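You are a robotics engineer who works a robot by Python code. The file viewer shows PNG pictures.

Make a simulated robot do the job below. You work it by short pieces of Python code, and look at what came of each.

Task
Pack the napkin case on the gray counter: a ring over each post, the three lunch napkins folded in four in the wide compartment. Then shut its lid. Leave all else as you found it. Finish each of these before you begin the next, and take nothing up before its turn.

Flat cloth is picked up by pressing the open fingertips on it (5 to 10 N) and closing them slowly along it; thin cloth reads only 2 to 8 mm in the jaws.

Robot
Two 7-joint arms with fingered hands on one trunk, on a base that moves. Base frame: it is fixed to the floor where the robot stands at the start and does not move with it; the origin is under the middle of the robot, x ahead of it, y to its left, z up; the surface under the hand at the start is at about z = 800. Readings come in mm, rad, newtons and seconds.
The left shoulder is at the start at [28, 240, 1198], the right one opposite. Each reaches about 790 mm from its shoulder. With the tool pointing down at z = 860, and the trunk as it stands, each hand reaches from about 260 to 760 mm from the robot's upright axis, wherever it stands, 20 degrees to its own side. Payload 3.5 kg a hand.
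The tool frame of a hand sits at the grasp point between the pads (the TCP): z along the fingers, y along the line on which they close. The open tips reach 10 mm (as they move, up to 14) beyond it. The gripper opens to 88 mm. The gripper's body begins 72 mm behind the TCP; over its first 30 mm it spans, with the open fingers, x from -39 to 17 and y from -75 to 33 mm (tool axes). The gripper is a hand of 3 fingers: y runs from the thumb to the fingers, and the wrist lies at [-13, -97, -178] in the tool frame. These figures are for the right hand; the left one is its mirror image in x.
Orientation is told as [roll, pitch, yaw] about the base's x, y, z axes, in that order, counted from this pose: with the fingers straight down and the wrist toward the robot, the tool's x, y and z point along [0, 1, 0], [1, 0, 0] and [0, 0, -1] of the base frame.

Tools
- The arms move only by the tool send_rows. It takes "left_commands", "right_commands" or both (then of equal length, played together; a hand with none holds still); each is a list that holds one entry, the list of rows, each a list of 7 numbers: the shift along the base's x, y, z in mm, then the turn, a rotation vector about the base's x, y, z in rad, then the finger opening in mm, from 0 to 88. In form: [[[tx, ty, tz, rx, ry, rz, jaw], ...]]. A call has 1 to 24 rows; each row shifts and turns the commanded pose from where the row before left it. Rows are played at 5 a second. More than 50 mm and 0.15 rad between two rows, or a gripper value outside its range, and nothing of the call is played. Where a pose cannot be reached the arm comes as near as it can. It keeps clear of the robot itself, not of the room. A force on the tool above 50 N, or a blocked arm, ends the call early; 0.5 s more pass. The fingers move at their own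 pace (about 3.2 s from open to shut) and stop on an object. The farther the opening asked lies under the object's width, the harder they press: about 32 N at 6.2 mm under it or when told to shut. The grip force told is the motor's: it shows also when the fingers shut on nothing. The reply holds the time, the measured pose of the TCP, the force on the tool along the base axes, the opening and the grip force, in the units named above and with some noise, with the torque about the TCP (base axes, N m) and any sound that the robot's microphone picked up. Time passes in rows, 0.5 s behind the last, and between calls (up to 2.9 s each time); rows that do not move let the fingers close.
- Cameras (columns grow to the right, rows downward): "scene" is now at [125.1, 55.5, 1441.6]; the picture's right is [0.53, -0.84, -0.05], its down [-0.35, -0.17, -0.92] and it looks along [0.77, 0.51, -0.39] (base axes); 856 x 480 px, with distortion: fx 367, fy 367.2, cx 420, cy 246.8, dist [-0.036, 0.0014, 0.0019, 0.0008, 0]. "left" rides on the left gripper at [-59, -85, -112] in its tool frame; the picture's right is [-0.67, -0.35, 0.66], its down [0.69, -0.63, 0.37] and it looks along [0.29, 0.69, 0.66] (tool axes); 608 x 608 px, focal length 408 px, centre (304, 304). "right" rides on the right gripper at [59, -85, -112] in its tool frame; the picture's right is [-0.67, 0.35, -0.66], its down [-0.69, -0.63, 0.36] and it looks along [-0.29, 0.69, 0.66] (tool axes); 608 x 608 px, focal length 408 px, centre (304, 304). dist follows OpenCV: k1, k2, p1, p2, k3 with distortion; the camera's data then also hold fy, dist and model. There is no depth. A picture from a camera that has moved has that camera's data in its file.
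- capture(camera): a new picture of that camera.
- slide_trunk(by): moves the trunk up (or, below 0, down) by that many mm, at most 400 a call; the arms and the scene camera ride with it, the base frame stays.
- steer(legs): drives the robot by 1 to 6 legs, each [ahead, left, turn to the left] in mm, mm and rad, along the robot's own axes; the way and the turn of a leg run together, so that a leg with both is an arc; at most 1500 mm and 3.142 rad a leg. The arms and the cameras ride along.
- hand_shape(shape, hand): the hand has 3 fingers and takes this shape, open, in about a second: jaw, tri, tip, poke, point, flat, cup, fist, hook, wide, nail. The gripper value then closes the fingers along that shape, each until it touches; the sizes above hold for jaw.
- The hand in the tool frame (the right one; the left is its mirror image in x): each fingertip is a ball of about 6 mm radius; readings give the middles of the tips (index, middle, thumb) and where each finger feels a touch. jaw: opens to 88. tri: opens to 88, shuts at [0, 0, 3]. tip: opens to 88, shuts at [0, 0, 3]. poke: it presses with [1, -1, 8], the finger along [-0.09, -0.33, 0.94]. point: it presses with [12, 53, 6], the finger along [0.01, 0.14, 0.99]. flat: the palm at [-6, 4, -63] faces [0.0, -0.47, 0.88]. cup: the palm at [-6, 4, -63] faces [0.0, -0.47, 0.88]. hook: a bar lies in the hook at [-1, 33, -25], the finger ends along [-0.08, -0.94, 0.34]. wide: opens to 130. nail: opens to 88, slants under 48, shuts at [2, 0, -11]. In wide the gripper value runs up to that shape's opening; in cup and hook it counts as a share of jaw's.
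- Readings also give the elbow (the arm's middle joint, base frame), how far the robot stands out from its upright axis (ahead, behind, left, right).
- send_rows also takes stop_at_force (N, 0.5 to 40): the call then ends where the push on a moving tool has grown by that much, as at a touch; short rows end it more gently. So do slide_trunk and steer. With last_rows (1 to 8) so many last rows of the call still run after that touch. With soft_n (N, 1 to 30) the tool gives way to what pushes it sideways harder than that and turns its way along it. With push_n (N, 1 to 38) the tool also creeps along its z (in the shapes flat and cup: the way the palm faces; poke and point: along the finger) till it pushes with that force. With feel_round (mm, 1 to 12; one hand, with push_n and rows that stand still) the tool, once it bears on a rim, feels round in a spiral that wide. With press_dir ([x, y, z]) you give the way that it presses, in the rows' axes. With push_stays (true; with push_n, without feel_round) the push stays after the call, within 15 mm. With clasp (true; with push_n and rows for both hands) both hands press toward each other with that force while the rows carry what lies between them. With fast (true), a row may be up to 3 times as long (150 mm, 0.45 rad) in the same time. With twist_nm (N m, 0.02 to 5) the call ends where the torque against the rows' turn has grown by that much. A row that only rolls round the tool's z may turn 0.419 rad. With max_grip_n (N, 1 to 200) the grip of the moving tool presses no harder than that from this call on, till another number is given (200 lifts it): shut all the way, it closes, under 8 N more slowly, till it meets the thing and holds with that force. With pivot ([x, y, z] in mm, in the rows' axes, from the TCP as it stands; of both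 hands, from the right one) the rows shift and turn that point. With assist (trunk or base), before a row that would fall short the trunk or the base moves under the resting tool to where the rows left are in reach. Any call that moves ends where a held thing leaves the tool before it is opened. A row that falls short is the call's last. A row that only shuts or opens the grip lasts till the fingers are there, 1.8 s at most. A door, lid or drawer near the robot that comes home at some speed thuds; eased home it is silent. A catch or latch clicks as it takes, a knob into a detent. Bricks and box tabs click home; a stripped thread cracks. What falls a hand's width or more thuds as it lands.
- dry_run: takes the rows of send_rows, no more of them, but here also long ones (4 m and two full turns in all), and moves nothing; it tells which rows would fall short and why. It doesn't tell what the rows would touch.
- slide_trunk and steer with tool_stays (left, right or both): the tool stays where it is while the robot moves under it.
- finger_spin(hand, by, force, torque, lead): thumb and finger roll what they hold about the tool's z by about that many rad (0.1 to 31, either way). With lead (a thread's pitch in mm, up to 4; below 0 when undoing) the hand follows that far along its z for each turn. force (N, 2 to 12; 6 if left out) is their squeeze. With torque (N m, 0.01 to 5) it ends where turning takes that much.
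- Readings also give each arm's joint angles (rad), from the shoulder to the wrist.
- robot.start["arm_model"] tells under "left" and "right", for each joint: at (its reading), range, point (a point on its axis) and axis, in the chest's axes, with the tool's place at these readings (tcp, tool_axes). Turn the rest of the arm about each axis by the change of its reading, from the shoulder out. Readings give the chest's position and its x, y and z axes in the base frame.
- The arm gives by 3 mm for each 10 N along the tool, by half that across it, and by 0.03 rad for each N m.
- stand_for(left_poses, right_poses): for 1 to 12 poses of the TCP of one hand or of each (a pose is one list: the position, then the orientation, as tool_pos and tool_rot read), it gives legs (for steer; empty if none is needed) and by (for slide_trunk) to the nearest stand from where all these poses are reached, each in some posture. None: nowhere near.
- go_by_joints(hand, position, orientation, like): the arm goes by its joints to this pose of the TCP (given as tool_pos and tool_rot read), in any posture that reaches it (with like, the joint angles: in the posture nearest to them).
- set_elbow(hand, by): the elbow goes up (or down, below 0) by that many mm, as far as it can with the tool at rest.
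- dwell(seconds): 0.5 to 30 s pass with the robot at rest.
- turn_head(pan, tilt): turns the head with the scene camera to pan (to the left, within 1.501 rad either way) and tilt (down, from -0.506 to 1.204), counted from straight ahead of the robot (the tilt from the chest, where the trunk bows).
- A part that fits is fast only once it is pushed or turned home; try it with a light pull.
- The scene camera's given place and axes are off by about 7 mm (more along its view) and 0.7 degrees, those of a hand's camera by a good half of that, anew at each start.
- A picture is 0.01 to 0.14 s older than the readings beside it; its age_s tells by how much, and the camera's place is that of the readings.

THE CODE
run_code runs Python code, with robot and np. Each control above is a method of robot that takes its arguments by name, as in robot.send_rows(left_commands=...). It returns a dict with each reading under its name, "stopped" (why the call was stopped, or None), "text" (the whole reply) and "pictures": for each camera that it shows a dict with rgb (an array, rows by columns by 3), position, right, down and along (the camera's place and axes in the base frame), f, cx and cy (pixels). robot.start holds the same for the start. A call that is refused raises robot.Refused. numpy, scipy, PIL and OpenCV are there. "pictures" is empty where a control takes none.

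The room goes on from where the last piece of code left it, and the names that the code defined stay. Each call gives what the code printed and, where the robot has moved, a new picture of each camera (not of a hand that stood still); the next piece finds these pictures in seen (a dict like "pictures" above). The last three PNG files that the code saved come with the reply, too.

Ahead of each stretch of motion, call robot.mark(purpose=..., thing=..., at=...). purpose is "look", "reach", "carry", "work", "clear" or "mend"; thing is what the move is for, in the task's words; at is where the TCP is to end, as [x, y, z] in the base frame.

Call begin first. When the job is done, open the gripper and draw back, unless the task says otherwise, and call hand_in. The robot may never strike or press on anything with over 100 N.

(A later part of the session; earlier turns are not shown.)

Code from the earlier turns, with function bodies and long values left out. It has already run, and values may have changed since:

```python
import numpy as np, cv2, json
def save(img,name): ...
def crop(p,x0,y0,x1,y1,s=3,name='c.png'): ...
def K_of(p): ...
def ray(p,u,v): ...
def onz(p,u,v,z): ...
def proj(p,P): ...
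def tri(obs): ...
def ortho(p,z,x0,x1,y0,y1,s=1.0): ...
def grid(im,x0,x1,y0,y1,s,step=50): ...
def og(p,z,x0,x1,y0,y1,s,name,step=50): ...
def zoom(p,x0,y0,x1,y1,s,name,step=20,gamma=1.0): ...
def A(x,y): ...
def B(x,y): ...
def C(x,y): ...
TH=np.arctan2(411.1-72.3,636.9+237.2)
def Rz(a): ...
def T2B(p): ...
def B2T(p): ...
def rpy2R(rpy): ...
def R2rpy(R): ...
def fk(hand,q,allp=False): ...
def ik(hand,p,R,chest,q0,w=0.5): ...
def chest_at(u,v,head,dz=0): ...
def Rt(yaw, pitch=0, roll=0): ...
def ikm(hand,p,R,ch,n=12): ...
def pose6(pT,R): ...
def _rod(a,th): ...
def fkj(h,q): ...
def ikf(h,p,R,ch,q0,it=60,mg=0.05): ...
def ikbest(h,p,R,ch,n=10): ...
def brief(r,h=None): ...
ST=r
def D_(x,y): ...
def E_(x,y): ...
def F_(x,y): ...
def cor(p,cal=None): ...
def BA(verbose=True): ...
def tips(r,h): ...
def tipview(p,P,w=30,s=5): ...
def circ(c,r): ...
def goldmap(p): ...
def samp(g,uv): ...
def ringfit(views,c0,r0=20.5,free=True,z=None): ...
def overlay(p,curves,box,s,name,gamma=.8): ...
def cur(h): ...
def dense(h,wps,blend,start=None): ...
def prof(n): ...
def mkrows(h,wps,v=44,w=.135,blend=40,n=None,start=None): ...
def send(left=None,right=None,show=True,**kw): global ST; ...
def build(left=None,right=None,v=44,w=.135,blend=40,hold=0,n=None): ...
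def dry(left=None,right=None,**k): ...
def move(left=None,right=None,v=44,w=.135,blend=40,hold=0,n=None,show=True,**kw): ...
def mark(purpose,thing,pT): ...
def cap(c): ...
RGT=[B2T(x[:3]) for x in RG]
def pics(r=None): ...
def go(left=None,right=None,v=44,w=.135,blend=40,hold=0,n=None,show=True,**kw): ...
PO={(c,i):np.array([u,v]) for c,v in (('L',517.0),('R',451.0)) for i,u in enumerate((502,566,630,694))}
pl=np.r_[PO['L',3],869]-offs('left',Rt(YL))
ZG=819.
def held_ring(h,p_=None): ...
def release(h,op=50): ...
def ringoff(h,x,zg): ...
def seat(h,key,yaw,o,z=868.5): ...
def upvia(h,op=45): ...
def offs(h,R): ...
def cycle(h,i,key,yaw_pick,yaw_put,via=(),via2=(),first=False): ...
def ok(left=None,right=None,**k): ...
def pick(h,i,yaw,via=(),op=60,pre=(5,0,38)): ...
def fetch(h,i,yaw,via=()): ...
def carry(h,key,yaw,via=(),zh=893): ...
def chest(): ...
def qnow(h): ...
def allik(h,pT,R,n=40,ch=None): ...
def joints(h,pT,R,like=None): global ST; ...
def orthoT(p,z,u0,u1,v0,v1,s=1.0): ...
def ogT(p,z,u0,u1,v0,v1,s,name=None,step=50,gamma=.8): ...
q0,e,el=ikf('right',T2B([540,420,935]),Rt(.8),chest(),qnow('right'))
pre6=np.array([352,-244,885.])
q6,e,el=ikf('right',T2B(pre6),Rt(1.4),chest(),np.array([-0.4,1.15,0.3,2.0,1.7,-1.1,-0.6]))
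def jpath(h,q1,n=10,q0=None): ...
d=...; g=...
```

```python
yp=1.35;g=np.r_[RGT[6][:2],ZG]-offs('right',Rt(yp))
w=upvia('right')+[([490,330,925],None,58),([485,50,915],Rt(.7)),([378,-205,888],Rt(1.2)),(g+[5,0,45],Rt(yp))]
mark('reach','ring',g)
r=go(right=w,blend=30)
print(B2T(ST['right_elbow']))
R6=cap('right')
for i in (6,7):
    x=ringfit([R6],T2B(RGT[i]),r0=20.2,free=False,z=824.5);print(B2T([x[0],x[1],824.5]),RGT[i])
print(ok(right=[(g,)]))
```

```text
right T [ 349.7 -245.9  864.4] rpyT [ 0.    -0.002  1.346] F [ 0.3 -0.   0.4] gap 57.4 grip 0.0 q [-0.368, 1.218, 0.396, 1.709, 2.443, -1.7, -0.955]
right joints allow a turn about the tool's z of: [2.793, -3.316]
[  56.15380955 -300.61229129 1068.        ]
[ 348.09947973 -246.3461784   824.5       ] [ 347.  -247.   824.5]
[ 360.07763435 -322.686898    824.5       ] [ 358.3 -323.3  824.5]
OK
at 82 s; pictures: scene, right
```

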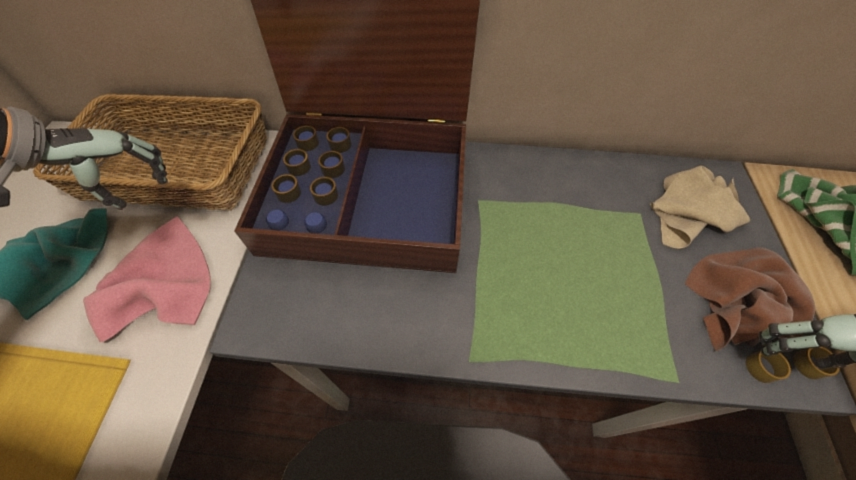

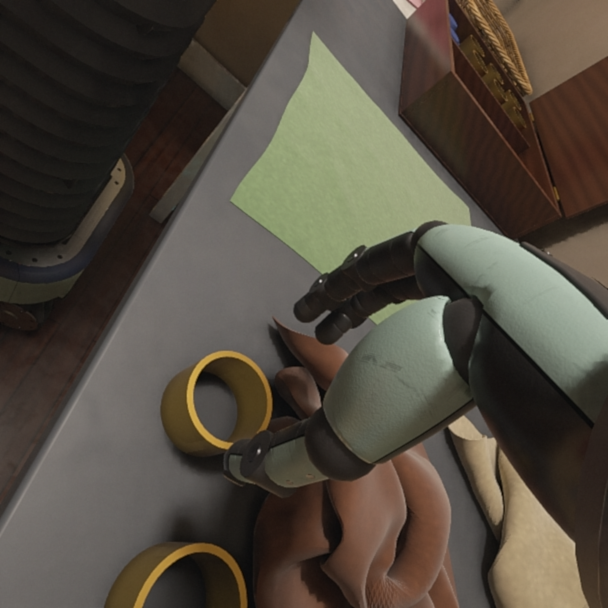

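```python
RGT[6]=np.array([347.8,-246.6,824.5]);RGT[7]=np.array([359.5,-323,824.5])
g=np.r_[RGT[6][:2],ZG]-offs('right',Rt(1.35))
r=go(right=[(g,Rt(1.35),58)]);r=send(right=[[0,0,0,0,0,0,30]]*2,max_grip_n=12)
cycle('right',6,('L',0),1.35,.78,via2=[([372,-195,890],Rt(1.2)),([480,50,925],Rt(.75))],first=True)
print(B2T(ST['right_elbow']))
```

```text
right T [ 345.7 -246.2  818.6] rpyT [ 0.003 -0.004  1.354] F [-0.6  1.1  0.6] gap 57.4 grip 0.0 q [-0.309, 1.136, 0.302, 1.646, 2.353, -1.682, -1.033]
right joints allow a turn about the tool's z of: [5.236, -3.142]
right T [ 345.7 -246.3  818.7] rpyT [ 0.002 -0.002  1.354] F [-0.3  0.9  0.7] gap 35.9 grip 12.1 q [-0.311, 1.136, 0.304, 1.646, 2.351, -1.682, -1.033]
right joints allow a turn about the tool's z of: [5.236, -3.142]
right_touch: [[4.0, 19.7, 3.2], [-7.7, 20.7, 3.7], [0.6, -21.3, 1.9]]
right T [499.9 518.2 893. ] rpyT [-0.002  0.002  0.777] F [0.7 0.5 0.5] gap 35.5 grip 12.0 q [1.597, -0.166, -1.276, 0.871, 1.227, -1.143, 1.079]
right joints allow a turn about the tool's z of: [0.0, -0.524]
right_touch: [[2.2, 20.5, 2.7], [-8.1, 20.2, 2.7], [-0.4, -21.7, 2.7]]
ring in tool [-3.29  1.28 -3.58 -0.01 -0.01] bottom centre T [503.4 516.8 871.6]
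off [-1.8 -0.7 -6.1]
right T [501.3 518.6 868.1] rpyT [-0.002  0.004  0.785] F [0.7 0.8 0.1] gap 35.1 grip 11.9 q [1.634, -0.185, -1.433, 0.803, 1.304, -1.0, 1.058]
right joints allow a turn about the tool's z of: [0.0, -0.524]
right_touch: [[3.4, 20.5, 2.9], [-8.5, 20.0, 3.3], [0.1, -20.5, 2.7]]
right T [501.5 518.5 868.5] rpyT [-0.002  0.004  0.785] F [0.6 1.  0.7] gap 45.1 grip 0.1 q [1.634, -0.185, -1.431, 0.805, 1.304, -1.002, 1.058]
right joints allow a turn about the tool's z of: [0.0, -0.524]
[ 356.19573145  171.88833845 1108.        ]
at 92 s; pictures: scene, right, a.png
```

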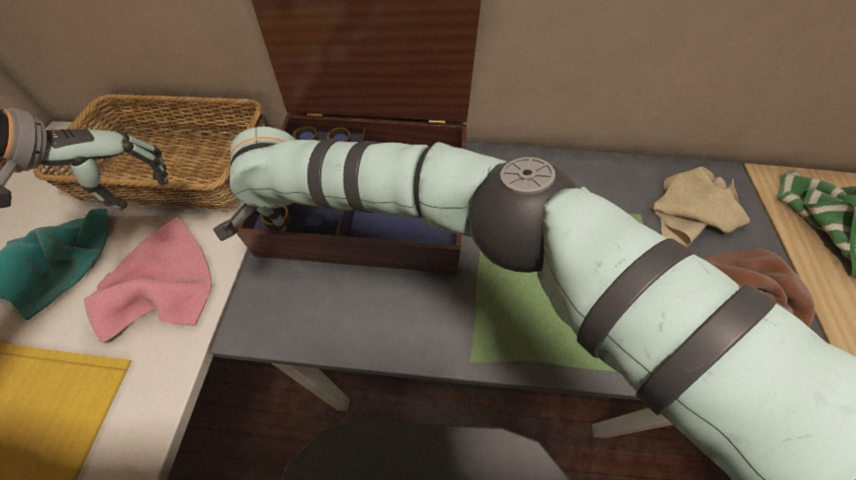

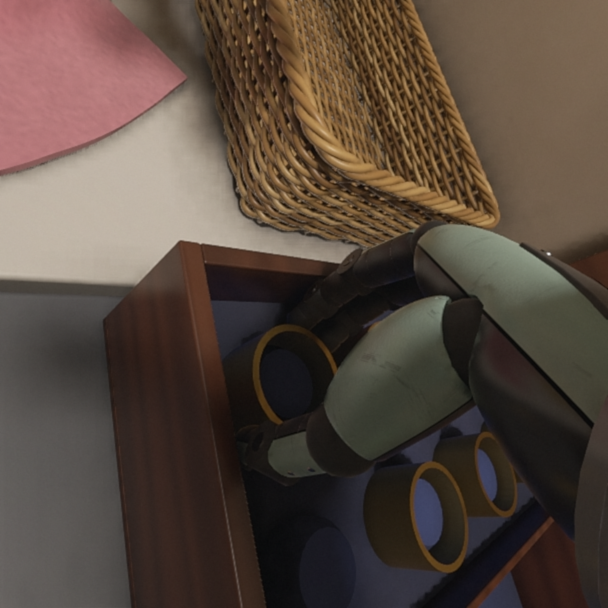

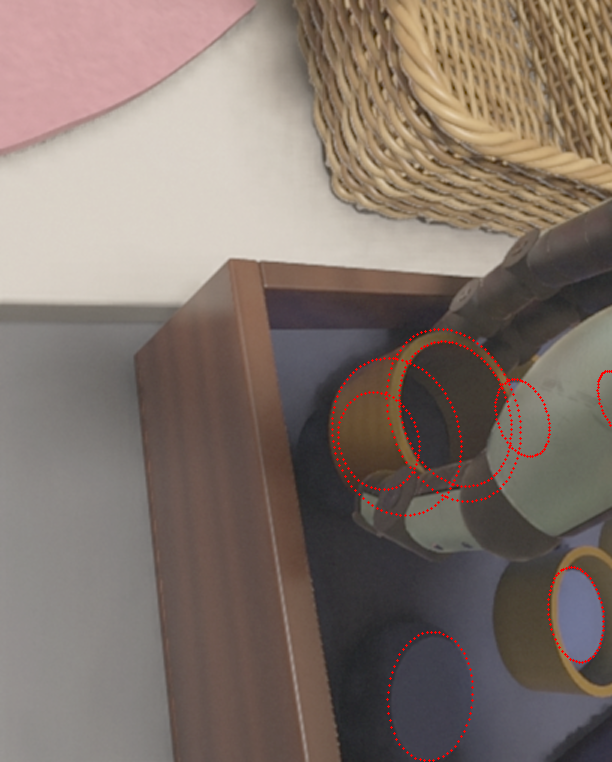

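```python
yp=1.42;g=np.r_[RGT[7][:2],ZG]-offs('right',Rt(yp))
w=upvia('right')+[([480,330,925],None,58),([485,50,915],Rt(.7)),([375,-245,892],Rt(1.2)),(g+[0,3,42],Rt(yp))]
print(ok(right=w+[(g,)],blend=30))
mark('reach','ring',g)
r=go(right=w,blend=30)
print(B2T(ST['right_elbow']))
R7=cap('right')
x=ringfit([R7],T2B(RGT[7]),r0=20.2,free=False,z=824.5);print(B2T([x[0],x[1],824.5]),RGT[7])
print(ok(right=[(g,)]))
```

```text
OK
right T [ 356.1 -319.8  860.6] rpyT [ 0.    -0.002  1.415] F [0.4 1.3 1.3] gap 58.5 grip 0.1 q [-0.271, 1.421, 0.154, 1.34, 2.688, -1.737, -1.297]
right joints allow a turn about the tool's z of: [1.222, -2.967]
[  95.82824284 -311.70009284 1112.        ]
[ 359.19525614 -322.70451087  824.5       ] [ 359.5 -323.   824.5]
OK
at 99 s; pictures: scene, right
```

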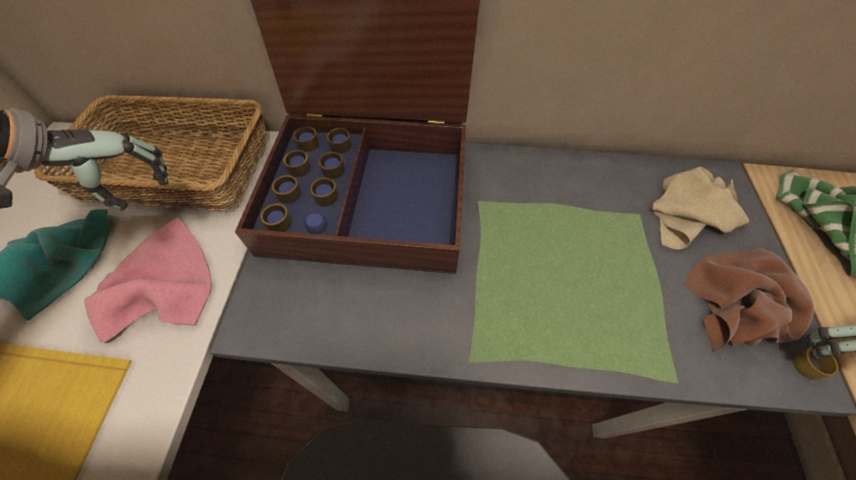

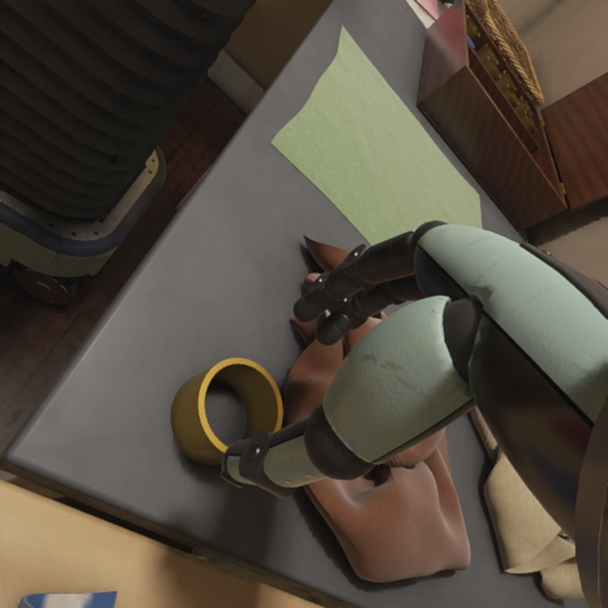

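```python
r=go(right=[(g,Rt(yp),58)]);r=send(right=[[0,0,0,0,0,0,30]]*2,max_grip_n=12)
cycle('right',7,('R',0),yp,.88,via2=[([368,-260,895],Rt(1.25)),([480,50,925],Rt(.75))],first=True)
print(B2T(ST['right_elbow']))
```

```text
right T [ 357.6 -322.4  819.3] rpyT [ 0.002 -0.002  1.424] F [-0.  -0.3  1.8] gap 58.5 grip 0.2 q [-0.15, 1.332, 0.047, 1.251, 2.604, -1.745, -1.347]
right joints allow a turn about the tool's z of: [1.396, -2.793]
right T [ 357.8 -322.7  819. ] rpyT [ 0.002 -0.002  1.424] F [ 0.1 -0.4  1.8] gap 37.4 grip 8.4 q [-0.152, 1.332, 0.049, 1.251, 2.604, -1.744, -1.349]
right joints allow a turn about the tool's z of: [1.396, -2.793]
right_touch: [[4.4, 18.9, 3.3], [-8.3, 20.1, 2.8], [-0.2, -22.2, 1.8]]
right T [499.6 452.3 893.8] rpyT [ 0.002 -0.002  0.874] F [0.  0.3 0.6] gap 34.0 grip 12.0 q [1.33, 0.037, -1.058, 1.272, 1.101, -1.365, 0.99]
right joints allow a turn about the tool's z of: [0.873, -1.047]
right_touch: [[4.0, 19.0, 2.4], [-8.2, 18.7, 4.8], [0.1, -21.5, 2.7]]
ring in tool [-3.78  2.42 -0.72 -0.   -0.06] bottom centre T [505.3 450.9 869.6]
off [-0.9 -1.6 -5.8]
right T [501.8 452.7 867.9] rpyT [0.002 0.    0.883] F [-0.1 -0.5  0.5] gap 34.4 grip 12.0 q [1.295, 0.019, -1.082, 1.22, 1.058, -1.292, 0.937]
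right joints allow a turn about the tool's z of: [0.873, -1.047]
right_touch: [[3.7, 18.5, 2.9], [-8.1, 20.2, 4.2], [-0.8, -21.9, 2.4]]
right T [501.9 452.7 868.2] rpyT [0.002 0.    0.881] F [ 0.  -0.4  1.2] gap 44.8 grip 0.1 q [1.295, 0.021, -1.08, 1.22, 1.058, -1.292, 0.939]
right joints allow a turn about the tool's z of: [0.873, -1.047]
[ 373.21752931   91.28896874 1036.        ]
at 109 s; pictures: scene, right, a.png
```

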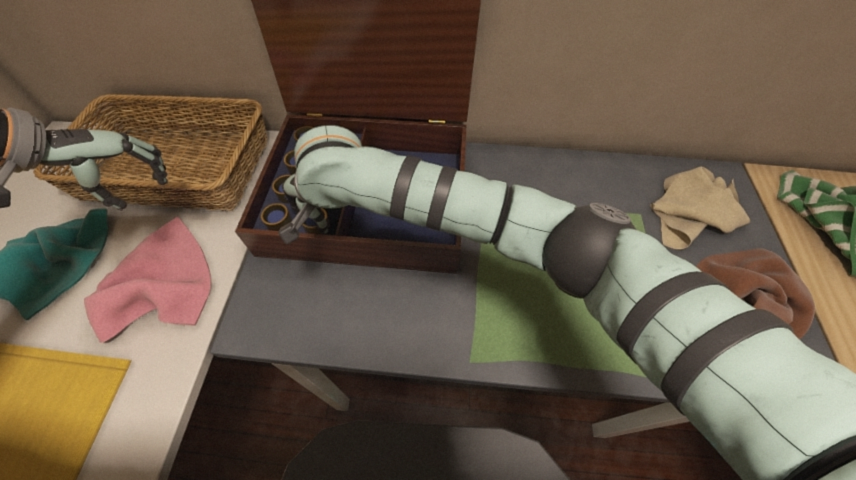

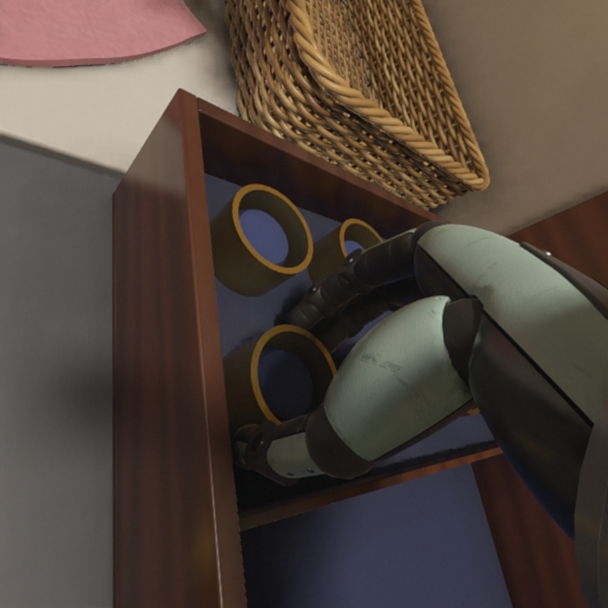

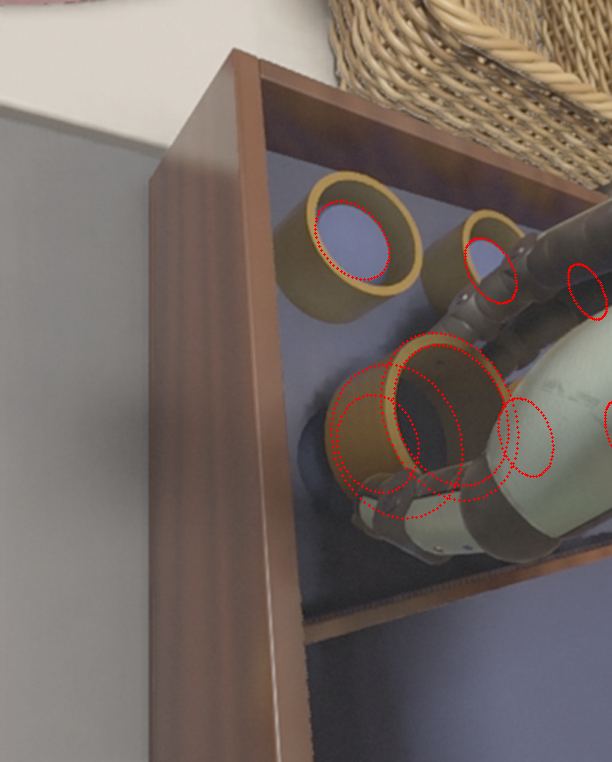

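```python
mark('clear','ring',[470,90,950])
r=go(right=upvia('right')+[([470,90,950],Rt(.35),36)])
def steer_to(u,v,hd=0.):
    global ST
    x,y,h=ST['robot x, y, heading'];D=Rz(-h)@(T2B([u,v,0])-[x,y,0]);dh=TH+hd-h
    D=Rz(-dh/2)@D
    r=robot.steer(legs=[[float(D[0]),float(D[1]),float(dh)]]);ST=r;brief(r);print('base',B2T([*r['robot x, y, heading'][:2],0]).round(1),r['robot x, y, heading'][2]-TH);return r
mark('reach','green napkin',[430,-120,950])
r=steer_to(-10,30)
def head(pan,tilt):
    global ST
    ST=robot.turn_head(pan=pan,tilt=tilt)
```

```text
right T [470.3  90.7 949.5] rpyT [-0.009  0.002  0.353] F [0.1 0.1 0.1] gap 35.9 grip 0.1 q [0.913, 1.094, -0.764, 2.365, 1.354, -1.731, 1.56]
right joints allow a turn about the tool's z of: [0.873, -2.443]
left T [428.  431.8 979.6] rpyT [-0.005 -0.002 -0.654] F [-0.8 -0.1 -1.4] gap 44.0 grip 0.1 q [0.127, 1.454, 0.119, 1.885, 2.068, -1.295, 0.009]
right T [ 417.6 -128.4  950.1] rpyT [-0.005  0.003  0.3  ] F [0.4 0.  1.7] gap 35.9 grip 0.1 q [0.913, 1.098, -0.761, 2.365, 1.36, -1.728, 1.559]
base [-8.2 26.7  0. ] 0.002229923173458437
at 114 s; pictures: scene, right, left
```

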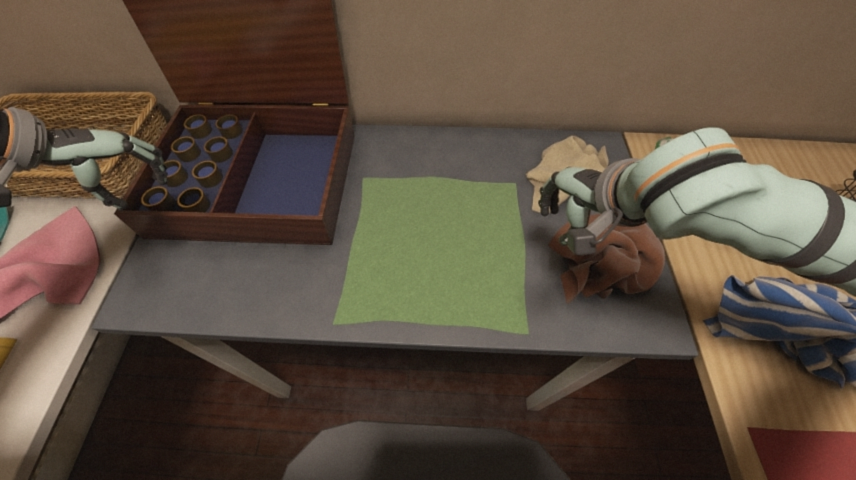

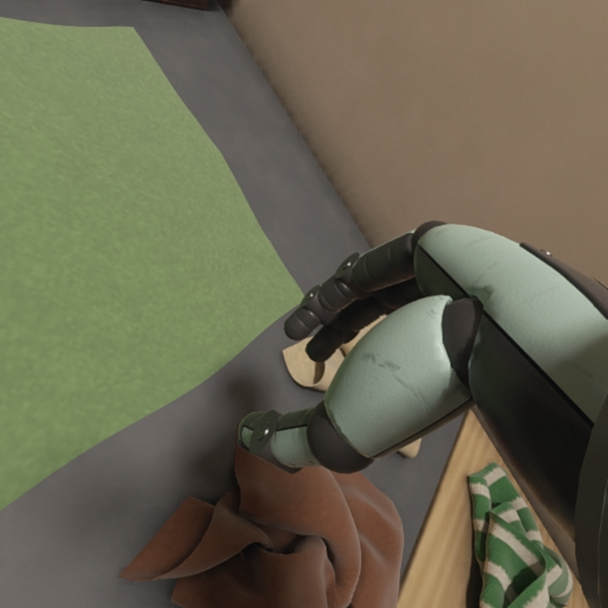

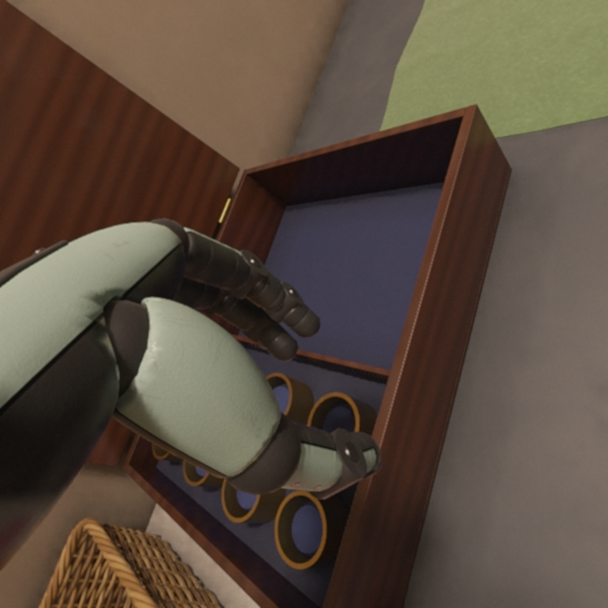

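```python
pics();S6=seen['scene']
for k in PO:
    x=ringfit([S6],T2B([*PO[k],871.5]),r0=20.2,free=False,z=871.5);print(k,B2T([x[0],x[1],0])[:2].round(1)-PO[k])
ogT(S6,801,280,680,-180,240,2.5,'a.png')
overlay(S6,[circ(T2B([*PO[k],871.5]),22) for k in PO],(120,95,270,225),6,'b.png',.6)
print(B2T(ST['right_elbow']),B2T(ST['left_elbow']))
```

```text
('L', 0) [-0.2 -1.3]
('L', 1) [-1.2  0.5]
('L', 2) [-1.8 -0.5]
('L', 3) [-1.8  0.2]
('R', 0) [-0.4 -0.9]
('R', 1) [-0.6 -1.2]
('R', 2) [-1.1  0.3]
('R', 3) [-0.9  1. ]
[ 237.94483568 -437.56857197 1078.        ] [  80.44843037  567.26717696 1119.        ]
at 114 s; pictures: a.png, b.png
```

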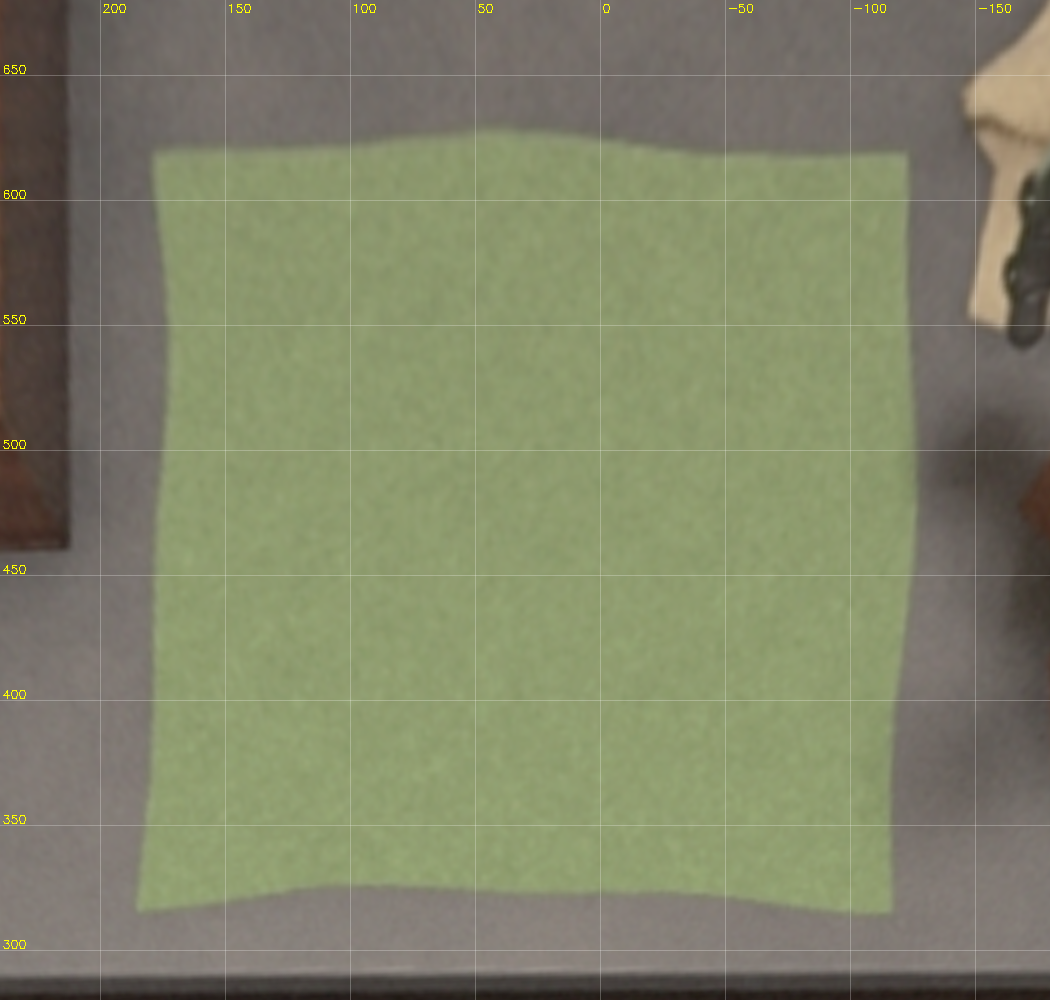

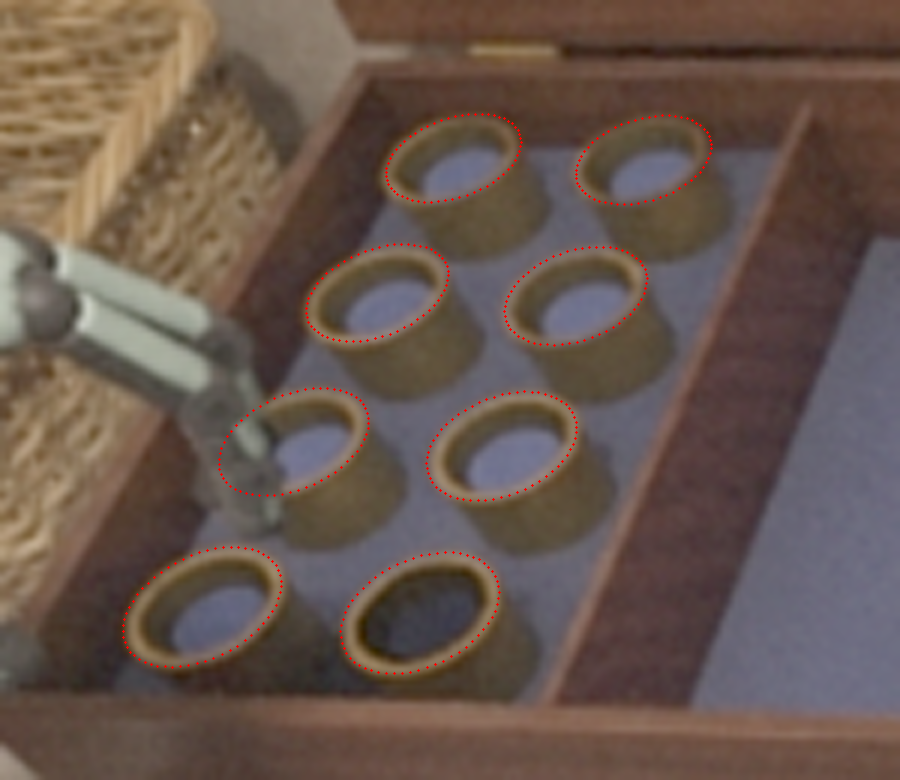

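```python
gL=np.array([341.,168,814]);gR=np.array([340.,-99,814])
Lw=[([380,220,910],Rt(-.2),30),(gL+[5,0,30],Rt(0),30),(gL,Rt(0))]
Rw=[(gR+[5,0,30],Rt(0),30),(gR,Rt(0))]
print(ok(Lw,Rw))
print(ok(Lw+[([400,168,880],),([470,165,915],),([600,162,820],)],Rw+[([400,-99,880],),([470,-103,915],),([600,-106,820],)]))
mark('reach','green napkin',gL)
r=go(Lw,Rw,blend=25)
print(r['left_fingertips'],r['right_fingertips'])
```

```text
OK
OK
left T [340.9 167.  815. ] rpyT [ 0.004  0.    -0.002] F [-1.4 -1.6 -2. ] gap 29.2 grip 0.0 q [0.48, 0.773, -0.946, 2.396, 0.785, -2.028, 1.927]
right T [339.6 -99.7 814.1] rpyT [-0.004 -0.002  0.004] F [0.2 0.  1.8] gap 31.4 grip 0.1 q [0.651, 0.833, -1.129, 2.395, 0.833, -2.026, 2.114]
left joints allow a turn about the tool's z of: [5.76, -1.047] | right joints allow a turn about the tool's z of: [0.524, -1.396]
[[-4.3, 21.2, 2.4], [9.3, 20.7, 3.5], [-0.5, -21.3, 3.1]] [[4.9, 20.7, 2.9], [-8.7, 20.8, 3.6], [-0.4, -21.9, 2.1]]
at 117 s; pictures: scene, right, left
```

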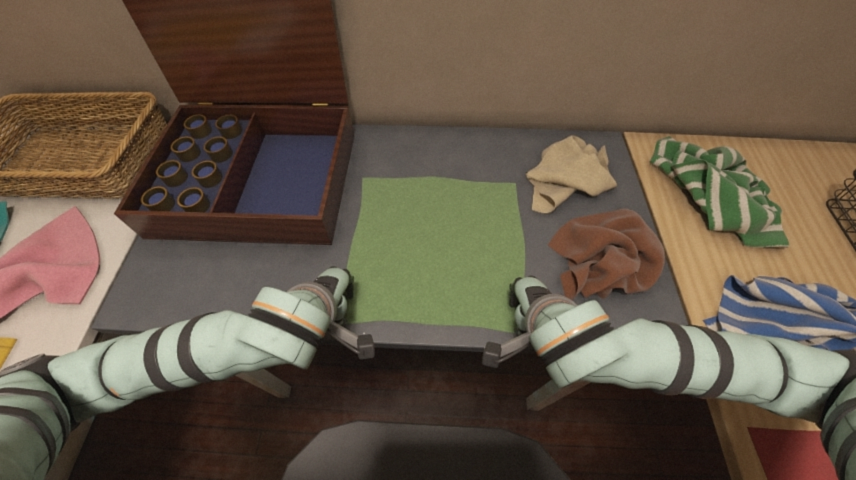

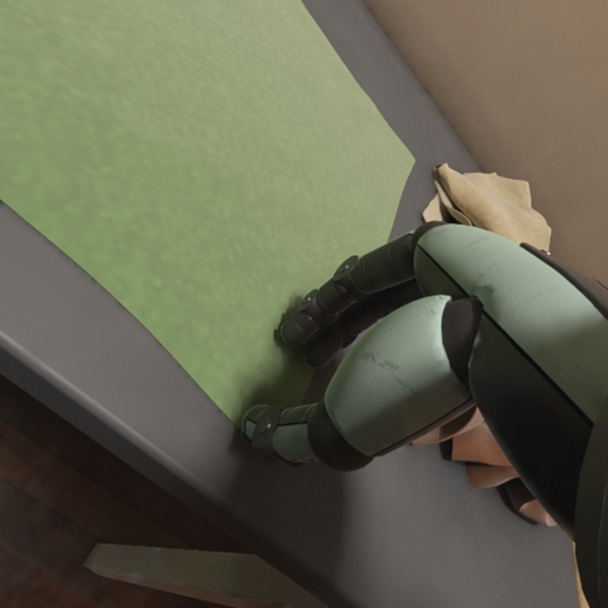

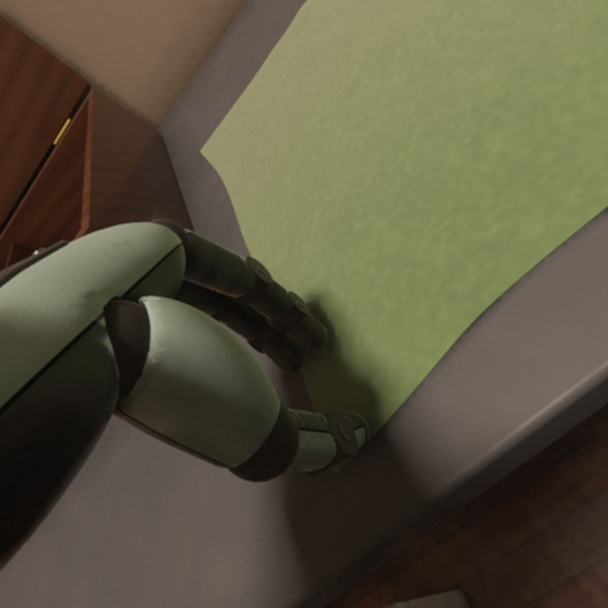

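```python
def row(dT=(0,0,0),j=0,rv=(0,0,0)): return [*map(float,T2B(dT)),*map(float,T2B(rv)),float(j)]
mark('work','green napkin',[344,168,810])
r=send(left=[row((2,0,-2),30)]+[row(j=30)]*3,right=[row((3,0,-1),30)]+[row(j=30)]*3,push_n=7,max_grip_n=20)
js=[25,20,15,10,5,0,0,0]
r=send(left=[row(j=j) for j in js],right=[row(j=j) for j in js],push_n=7)
print(r['left_fingertips'],r['right_fingertips'])
```

```text
left T [342.2 167.1 810. ] rpyT [ 0.003  0.    -0.004] F [-2.5 -1.6  8.4] gap 30.3 grip 0.1 q [0.478, 0.778, -0.953, 2.381, 0.761, -1.991, 1.911]
right T [342.3 -99.9 810.3] rpyT [-0.004 -0.002  0.004] F [-0.8  0.5  2.3] gap 31.4 grip 0.1 q [0.653, 0.833, -1.133, 2.377, 0.815, -1.998, 2.1]
left joints allow a turn about the tool's z of: [5.76, -1.047] | right joints allow a turn about the tool's z of: [1.047, -1.396]
left T [342.7 167.9 809.3] rpyT [ 0.003 -0.003 -0.002] F [-3.6  1.7  7.5] gap 4.1 grip 20.6 q [0.476, 0.777, -0.953, 2.377, 0.754, -1.988, 1.908]
right T [342.1 -98.5 808.9] rpyT [-0.002 -0.004  0.004] F [-0.2  3.   6.9] gap 7.8 grip 19.9 q [0.649, 0.829, -1.134, 2.372, 0.805, -1.991, 2.094]
left joints allow a turn about the tool's z of: [5.76, -1.047] | right joints allow a turn about the tool's z of: [1.047, -1.396]
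[[-8.0, 6.2, 3.2], [9.2, 3.4, 1.6], [-2.6, 0.1, -0.5]] [[3.2, 8.2, 1.7], [-9.0, 6.9, 2.0], [0.1, -4.6, -0.5]]
at 122 s; pictures: scene, right, left
```

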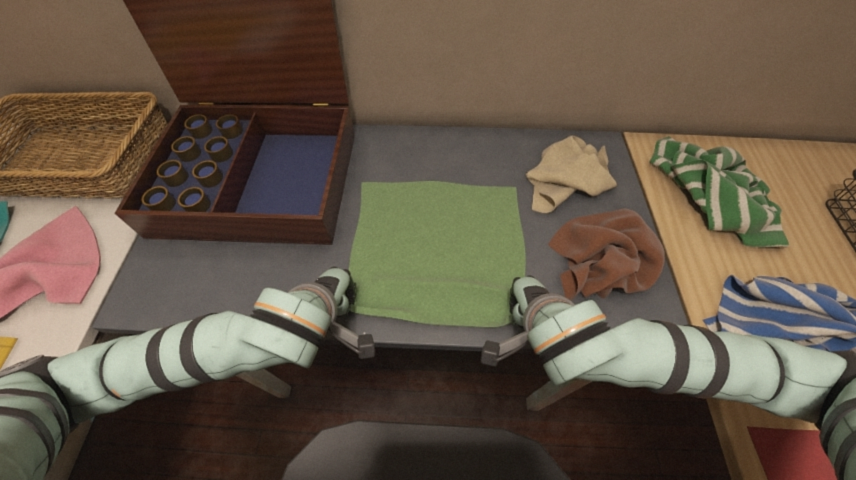

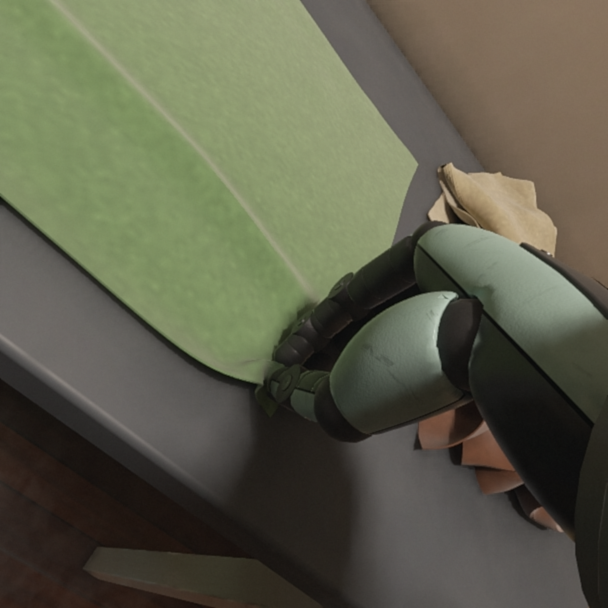

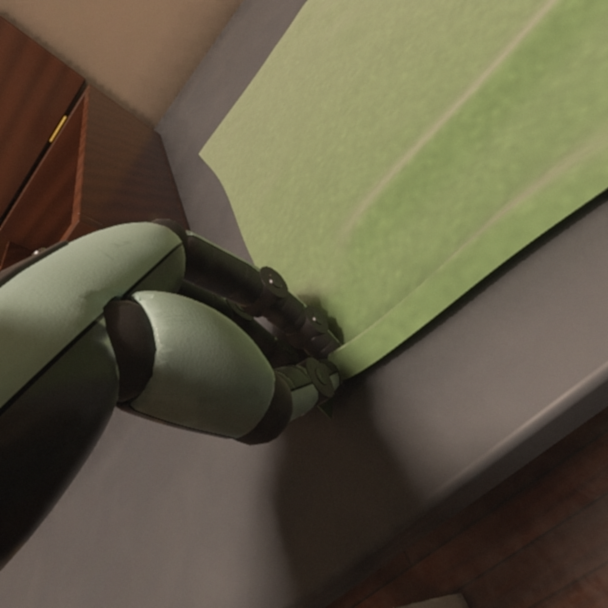

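```python
pics()
def hz(p,box,s=4,gamma=.6):
    x0,y0,x1,y1=box;return cv2.resize((255*(p['rgb'][y0:y1,x0:x1]/255.)**gamma).astype(np.uint8),None,fx=s,fy=s,interpolation=cv2.INTER_CUBIC)
def both(name='a.png'):
    save(np.hstack([hz(cap('left'),(240,290,400,450)),hz(cap('right'),(208,290,368,450))]),name)
both('a.png')
ogT(seen['scene'],801,280,680,-180,240,2,'b.png')
mark('work','green napkin',[470,165,912])
r=go([([362,167,850],),([410,166,895],),([465,165,912],)],[([362,-99,850],),([410,-101,895],),([465,-102,912],)],v=26)
both('c.png')
```

```text
left T [464.9 163.8 908.5] rpyT [ 0.003  0.002 -0.003] F [-1.9 -1.  -3.2] gap 1.5 grip 20.4 q [0.805, 0.714, -0.686, 2.136, 1.194, -2.094, 1.777]
right T [ 466.2 -103.6  909.9] rpyT [-0.004  0.     0.004] F [-0.8 -0.5 -0.4] gap 7.0 grip 20.0 q [0.935, 0.836, -0.853, 2.142, 1.218, -1.965, 1.866]
left joints allow a turn about the tool's z of: [2.967, -0.349] | right joints allow a turn about the tool's z of: [0.698, -2.967]
at 125 s; pictures: scene, right, left, a.png, b.png, c.png
```

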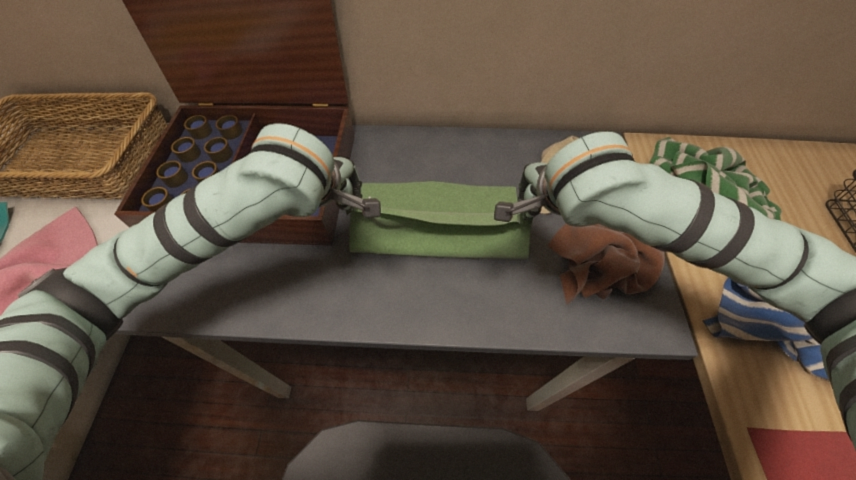

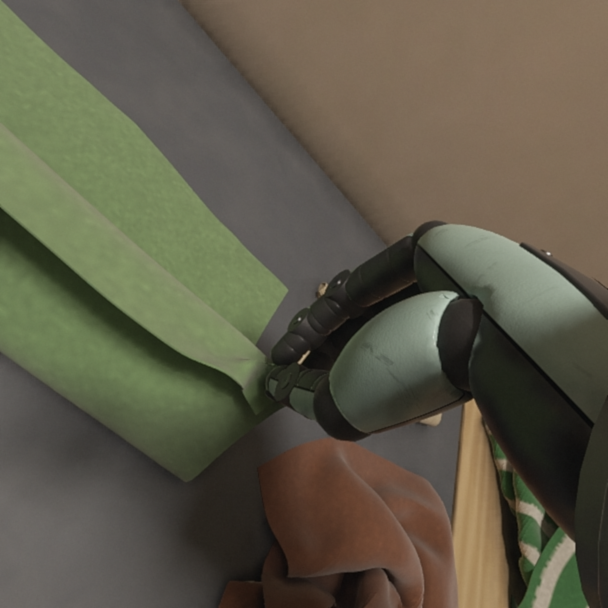

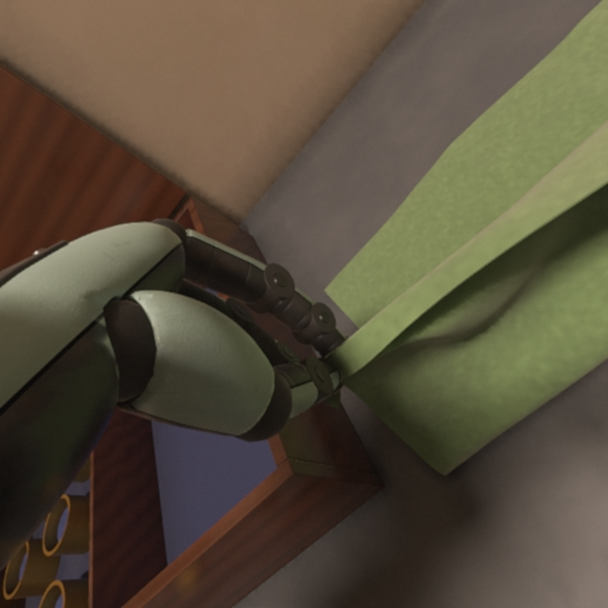

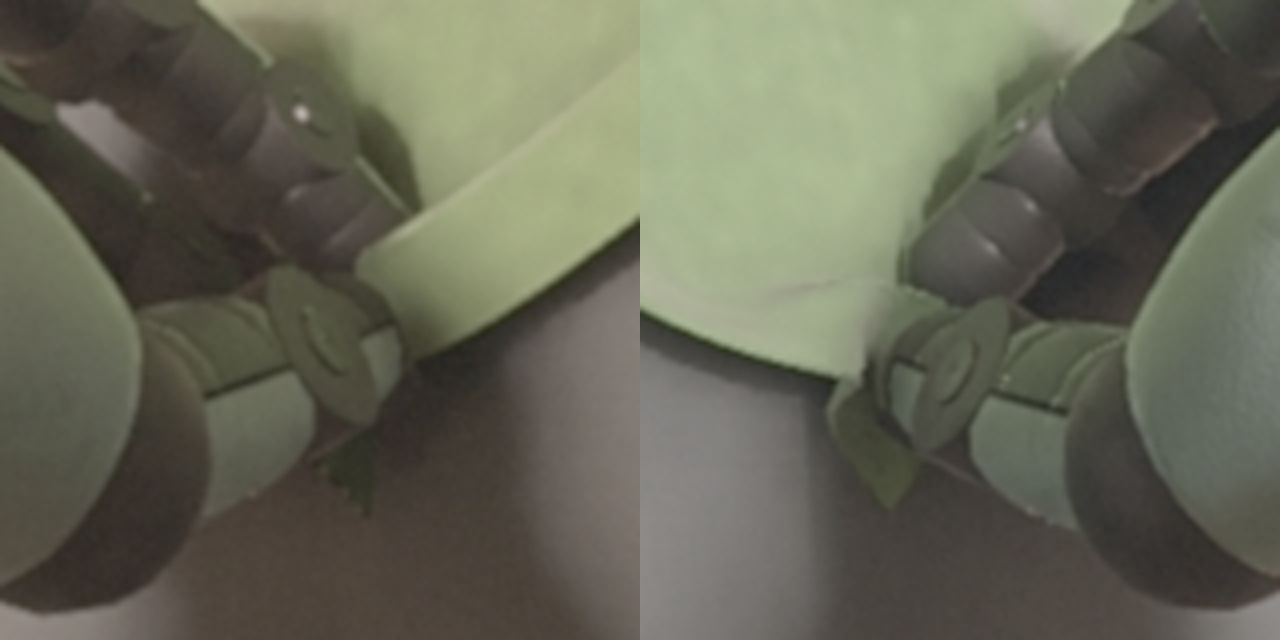

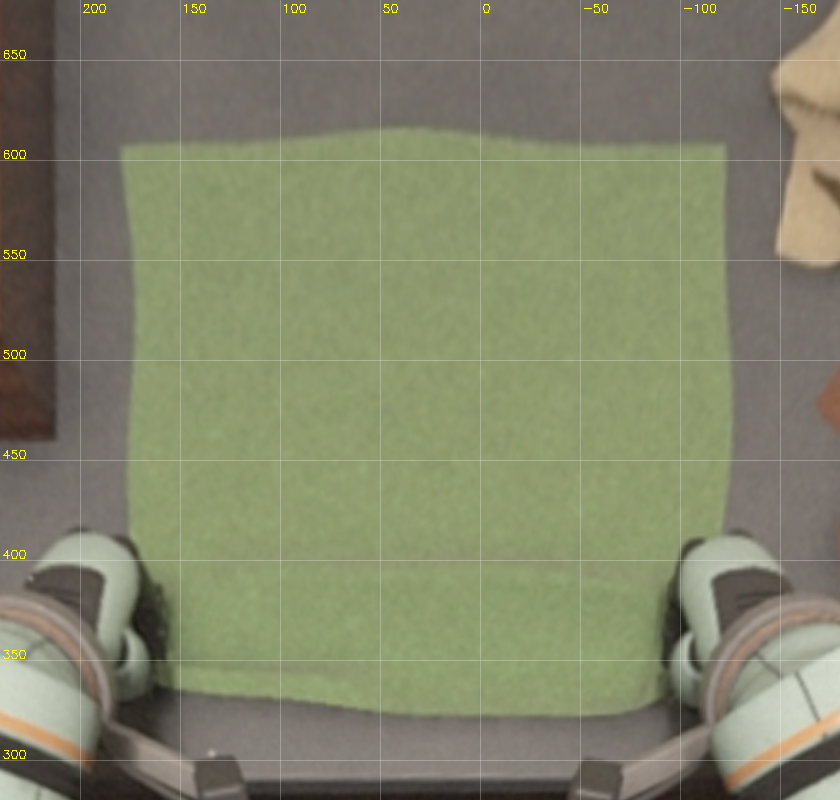

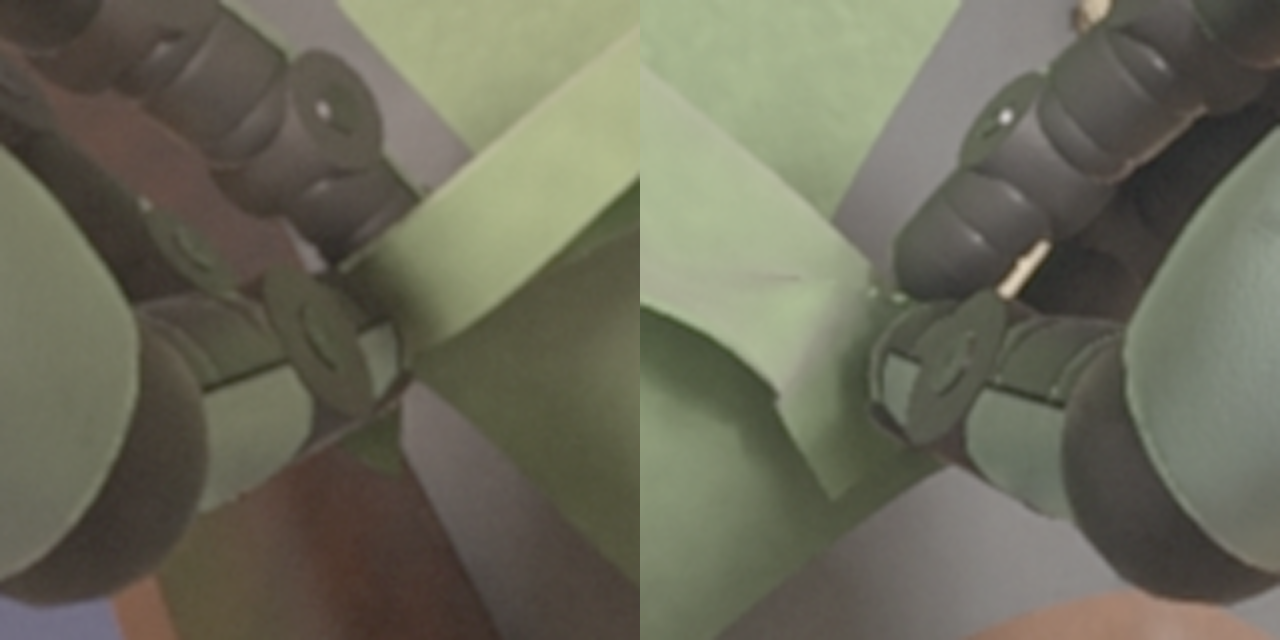

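```python
mark('work','green napkin',[580,162,820])
r=go([([520,163,882],),([580,162,821],)],[([520,-104,882],),([580,-105,821],)],v=24)
both('c.png')
ogT(cap('scene'),803,280,680,-180,240,2,'b.png');
```

```text
left T [580.  162.9 821.8] rpyT [ 0.003  0.002 -0.003] F [-2.7  3.5 -1.3] gap 0.0 grip 20.2 q [0.888, 0.567, -0.764, 1.525, 0.862, -1.511, 1.335]
right T [ 579.3 -103.9  820.7] rpyT [-0.004 -0.002  0.004] F [-0.8  1.6  1.5] gap 6.7 grip 19.9 q [0.962, 0.644, -0.908, 1.536, 0.909, -1.445, 1.424]
left joints allow a turn about the tool's z of: [1.92, -1.745] | right joints allow a turn about the tool's z of: [1.745, -1.92]
at 127 s; pictures: scene, right, left, c.png, b.png
```

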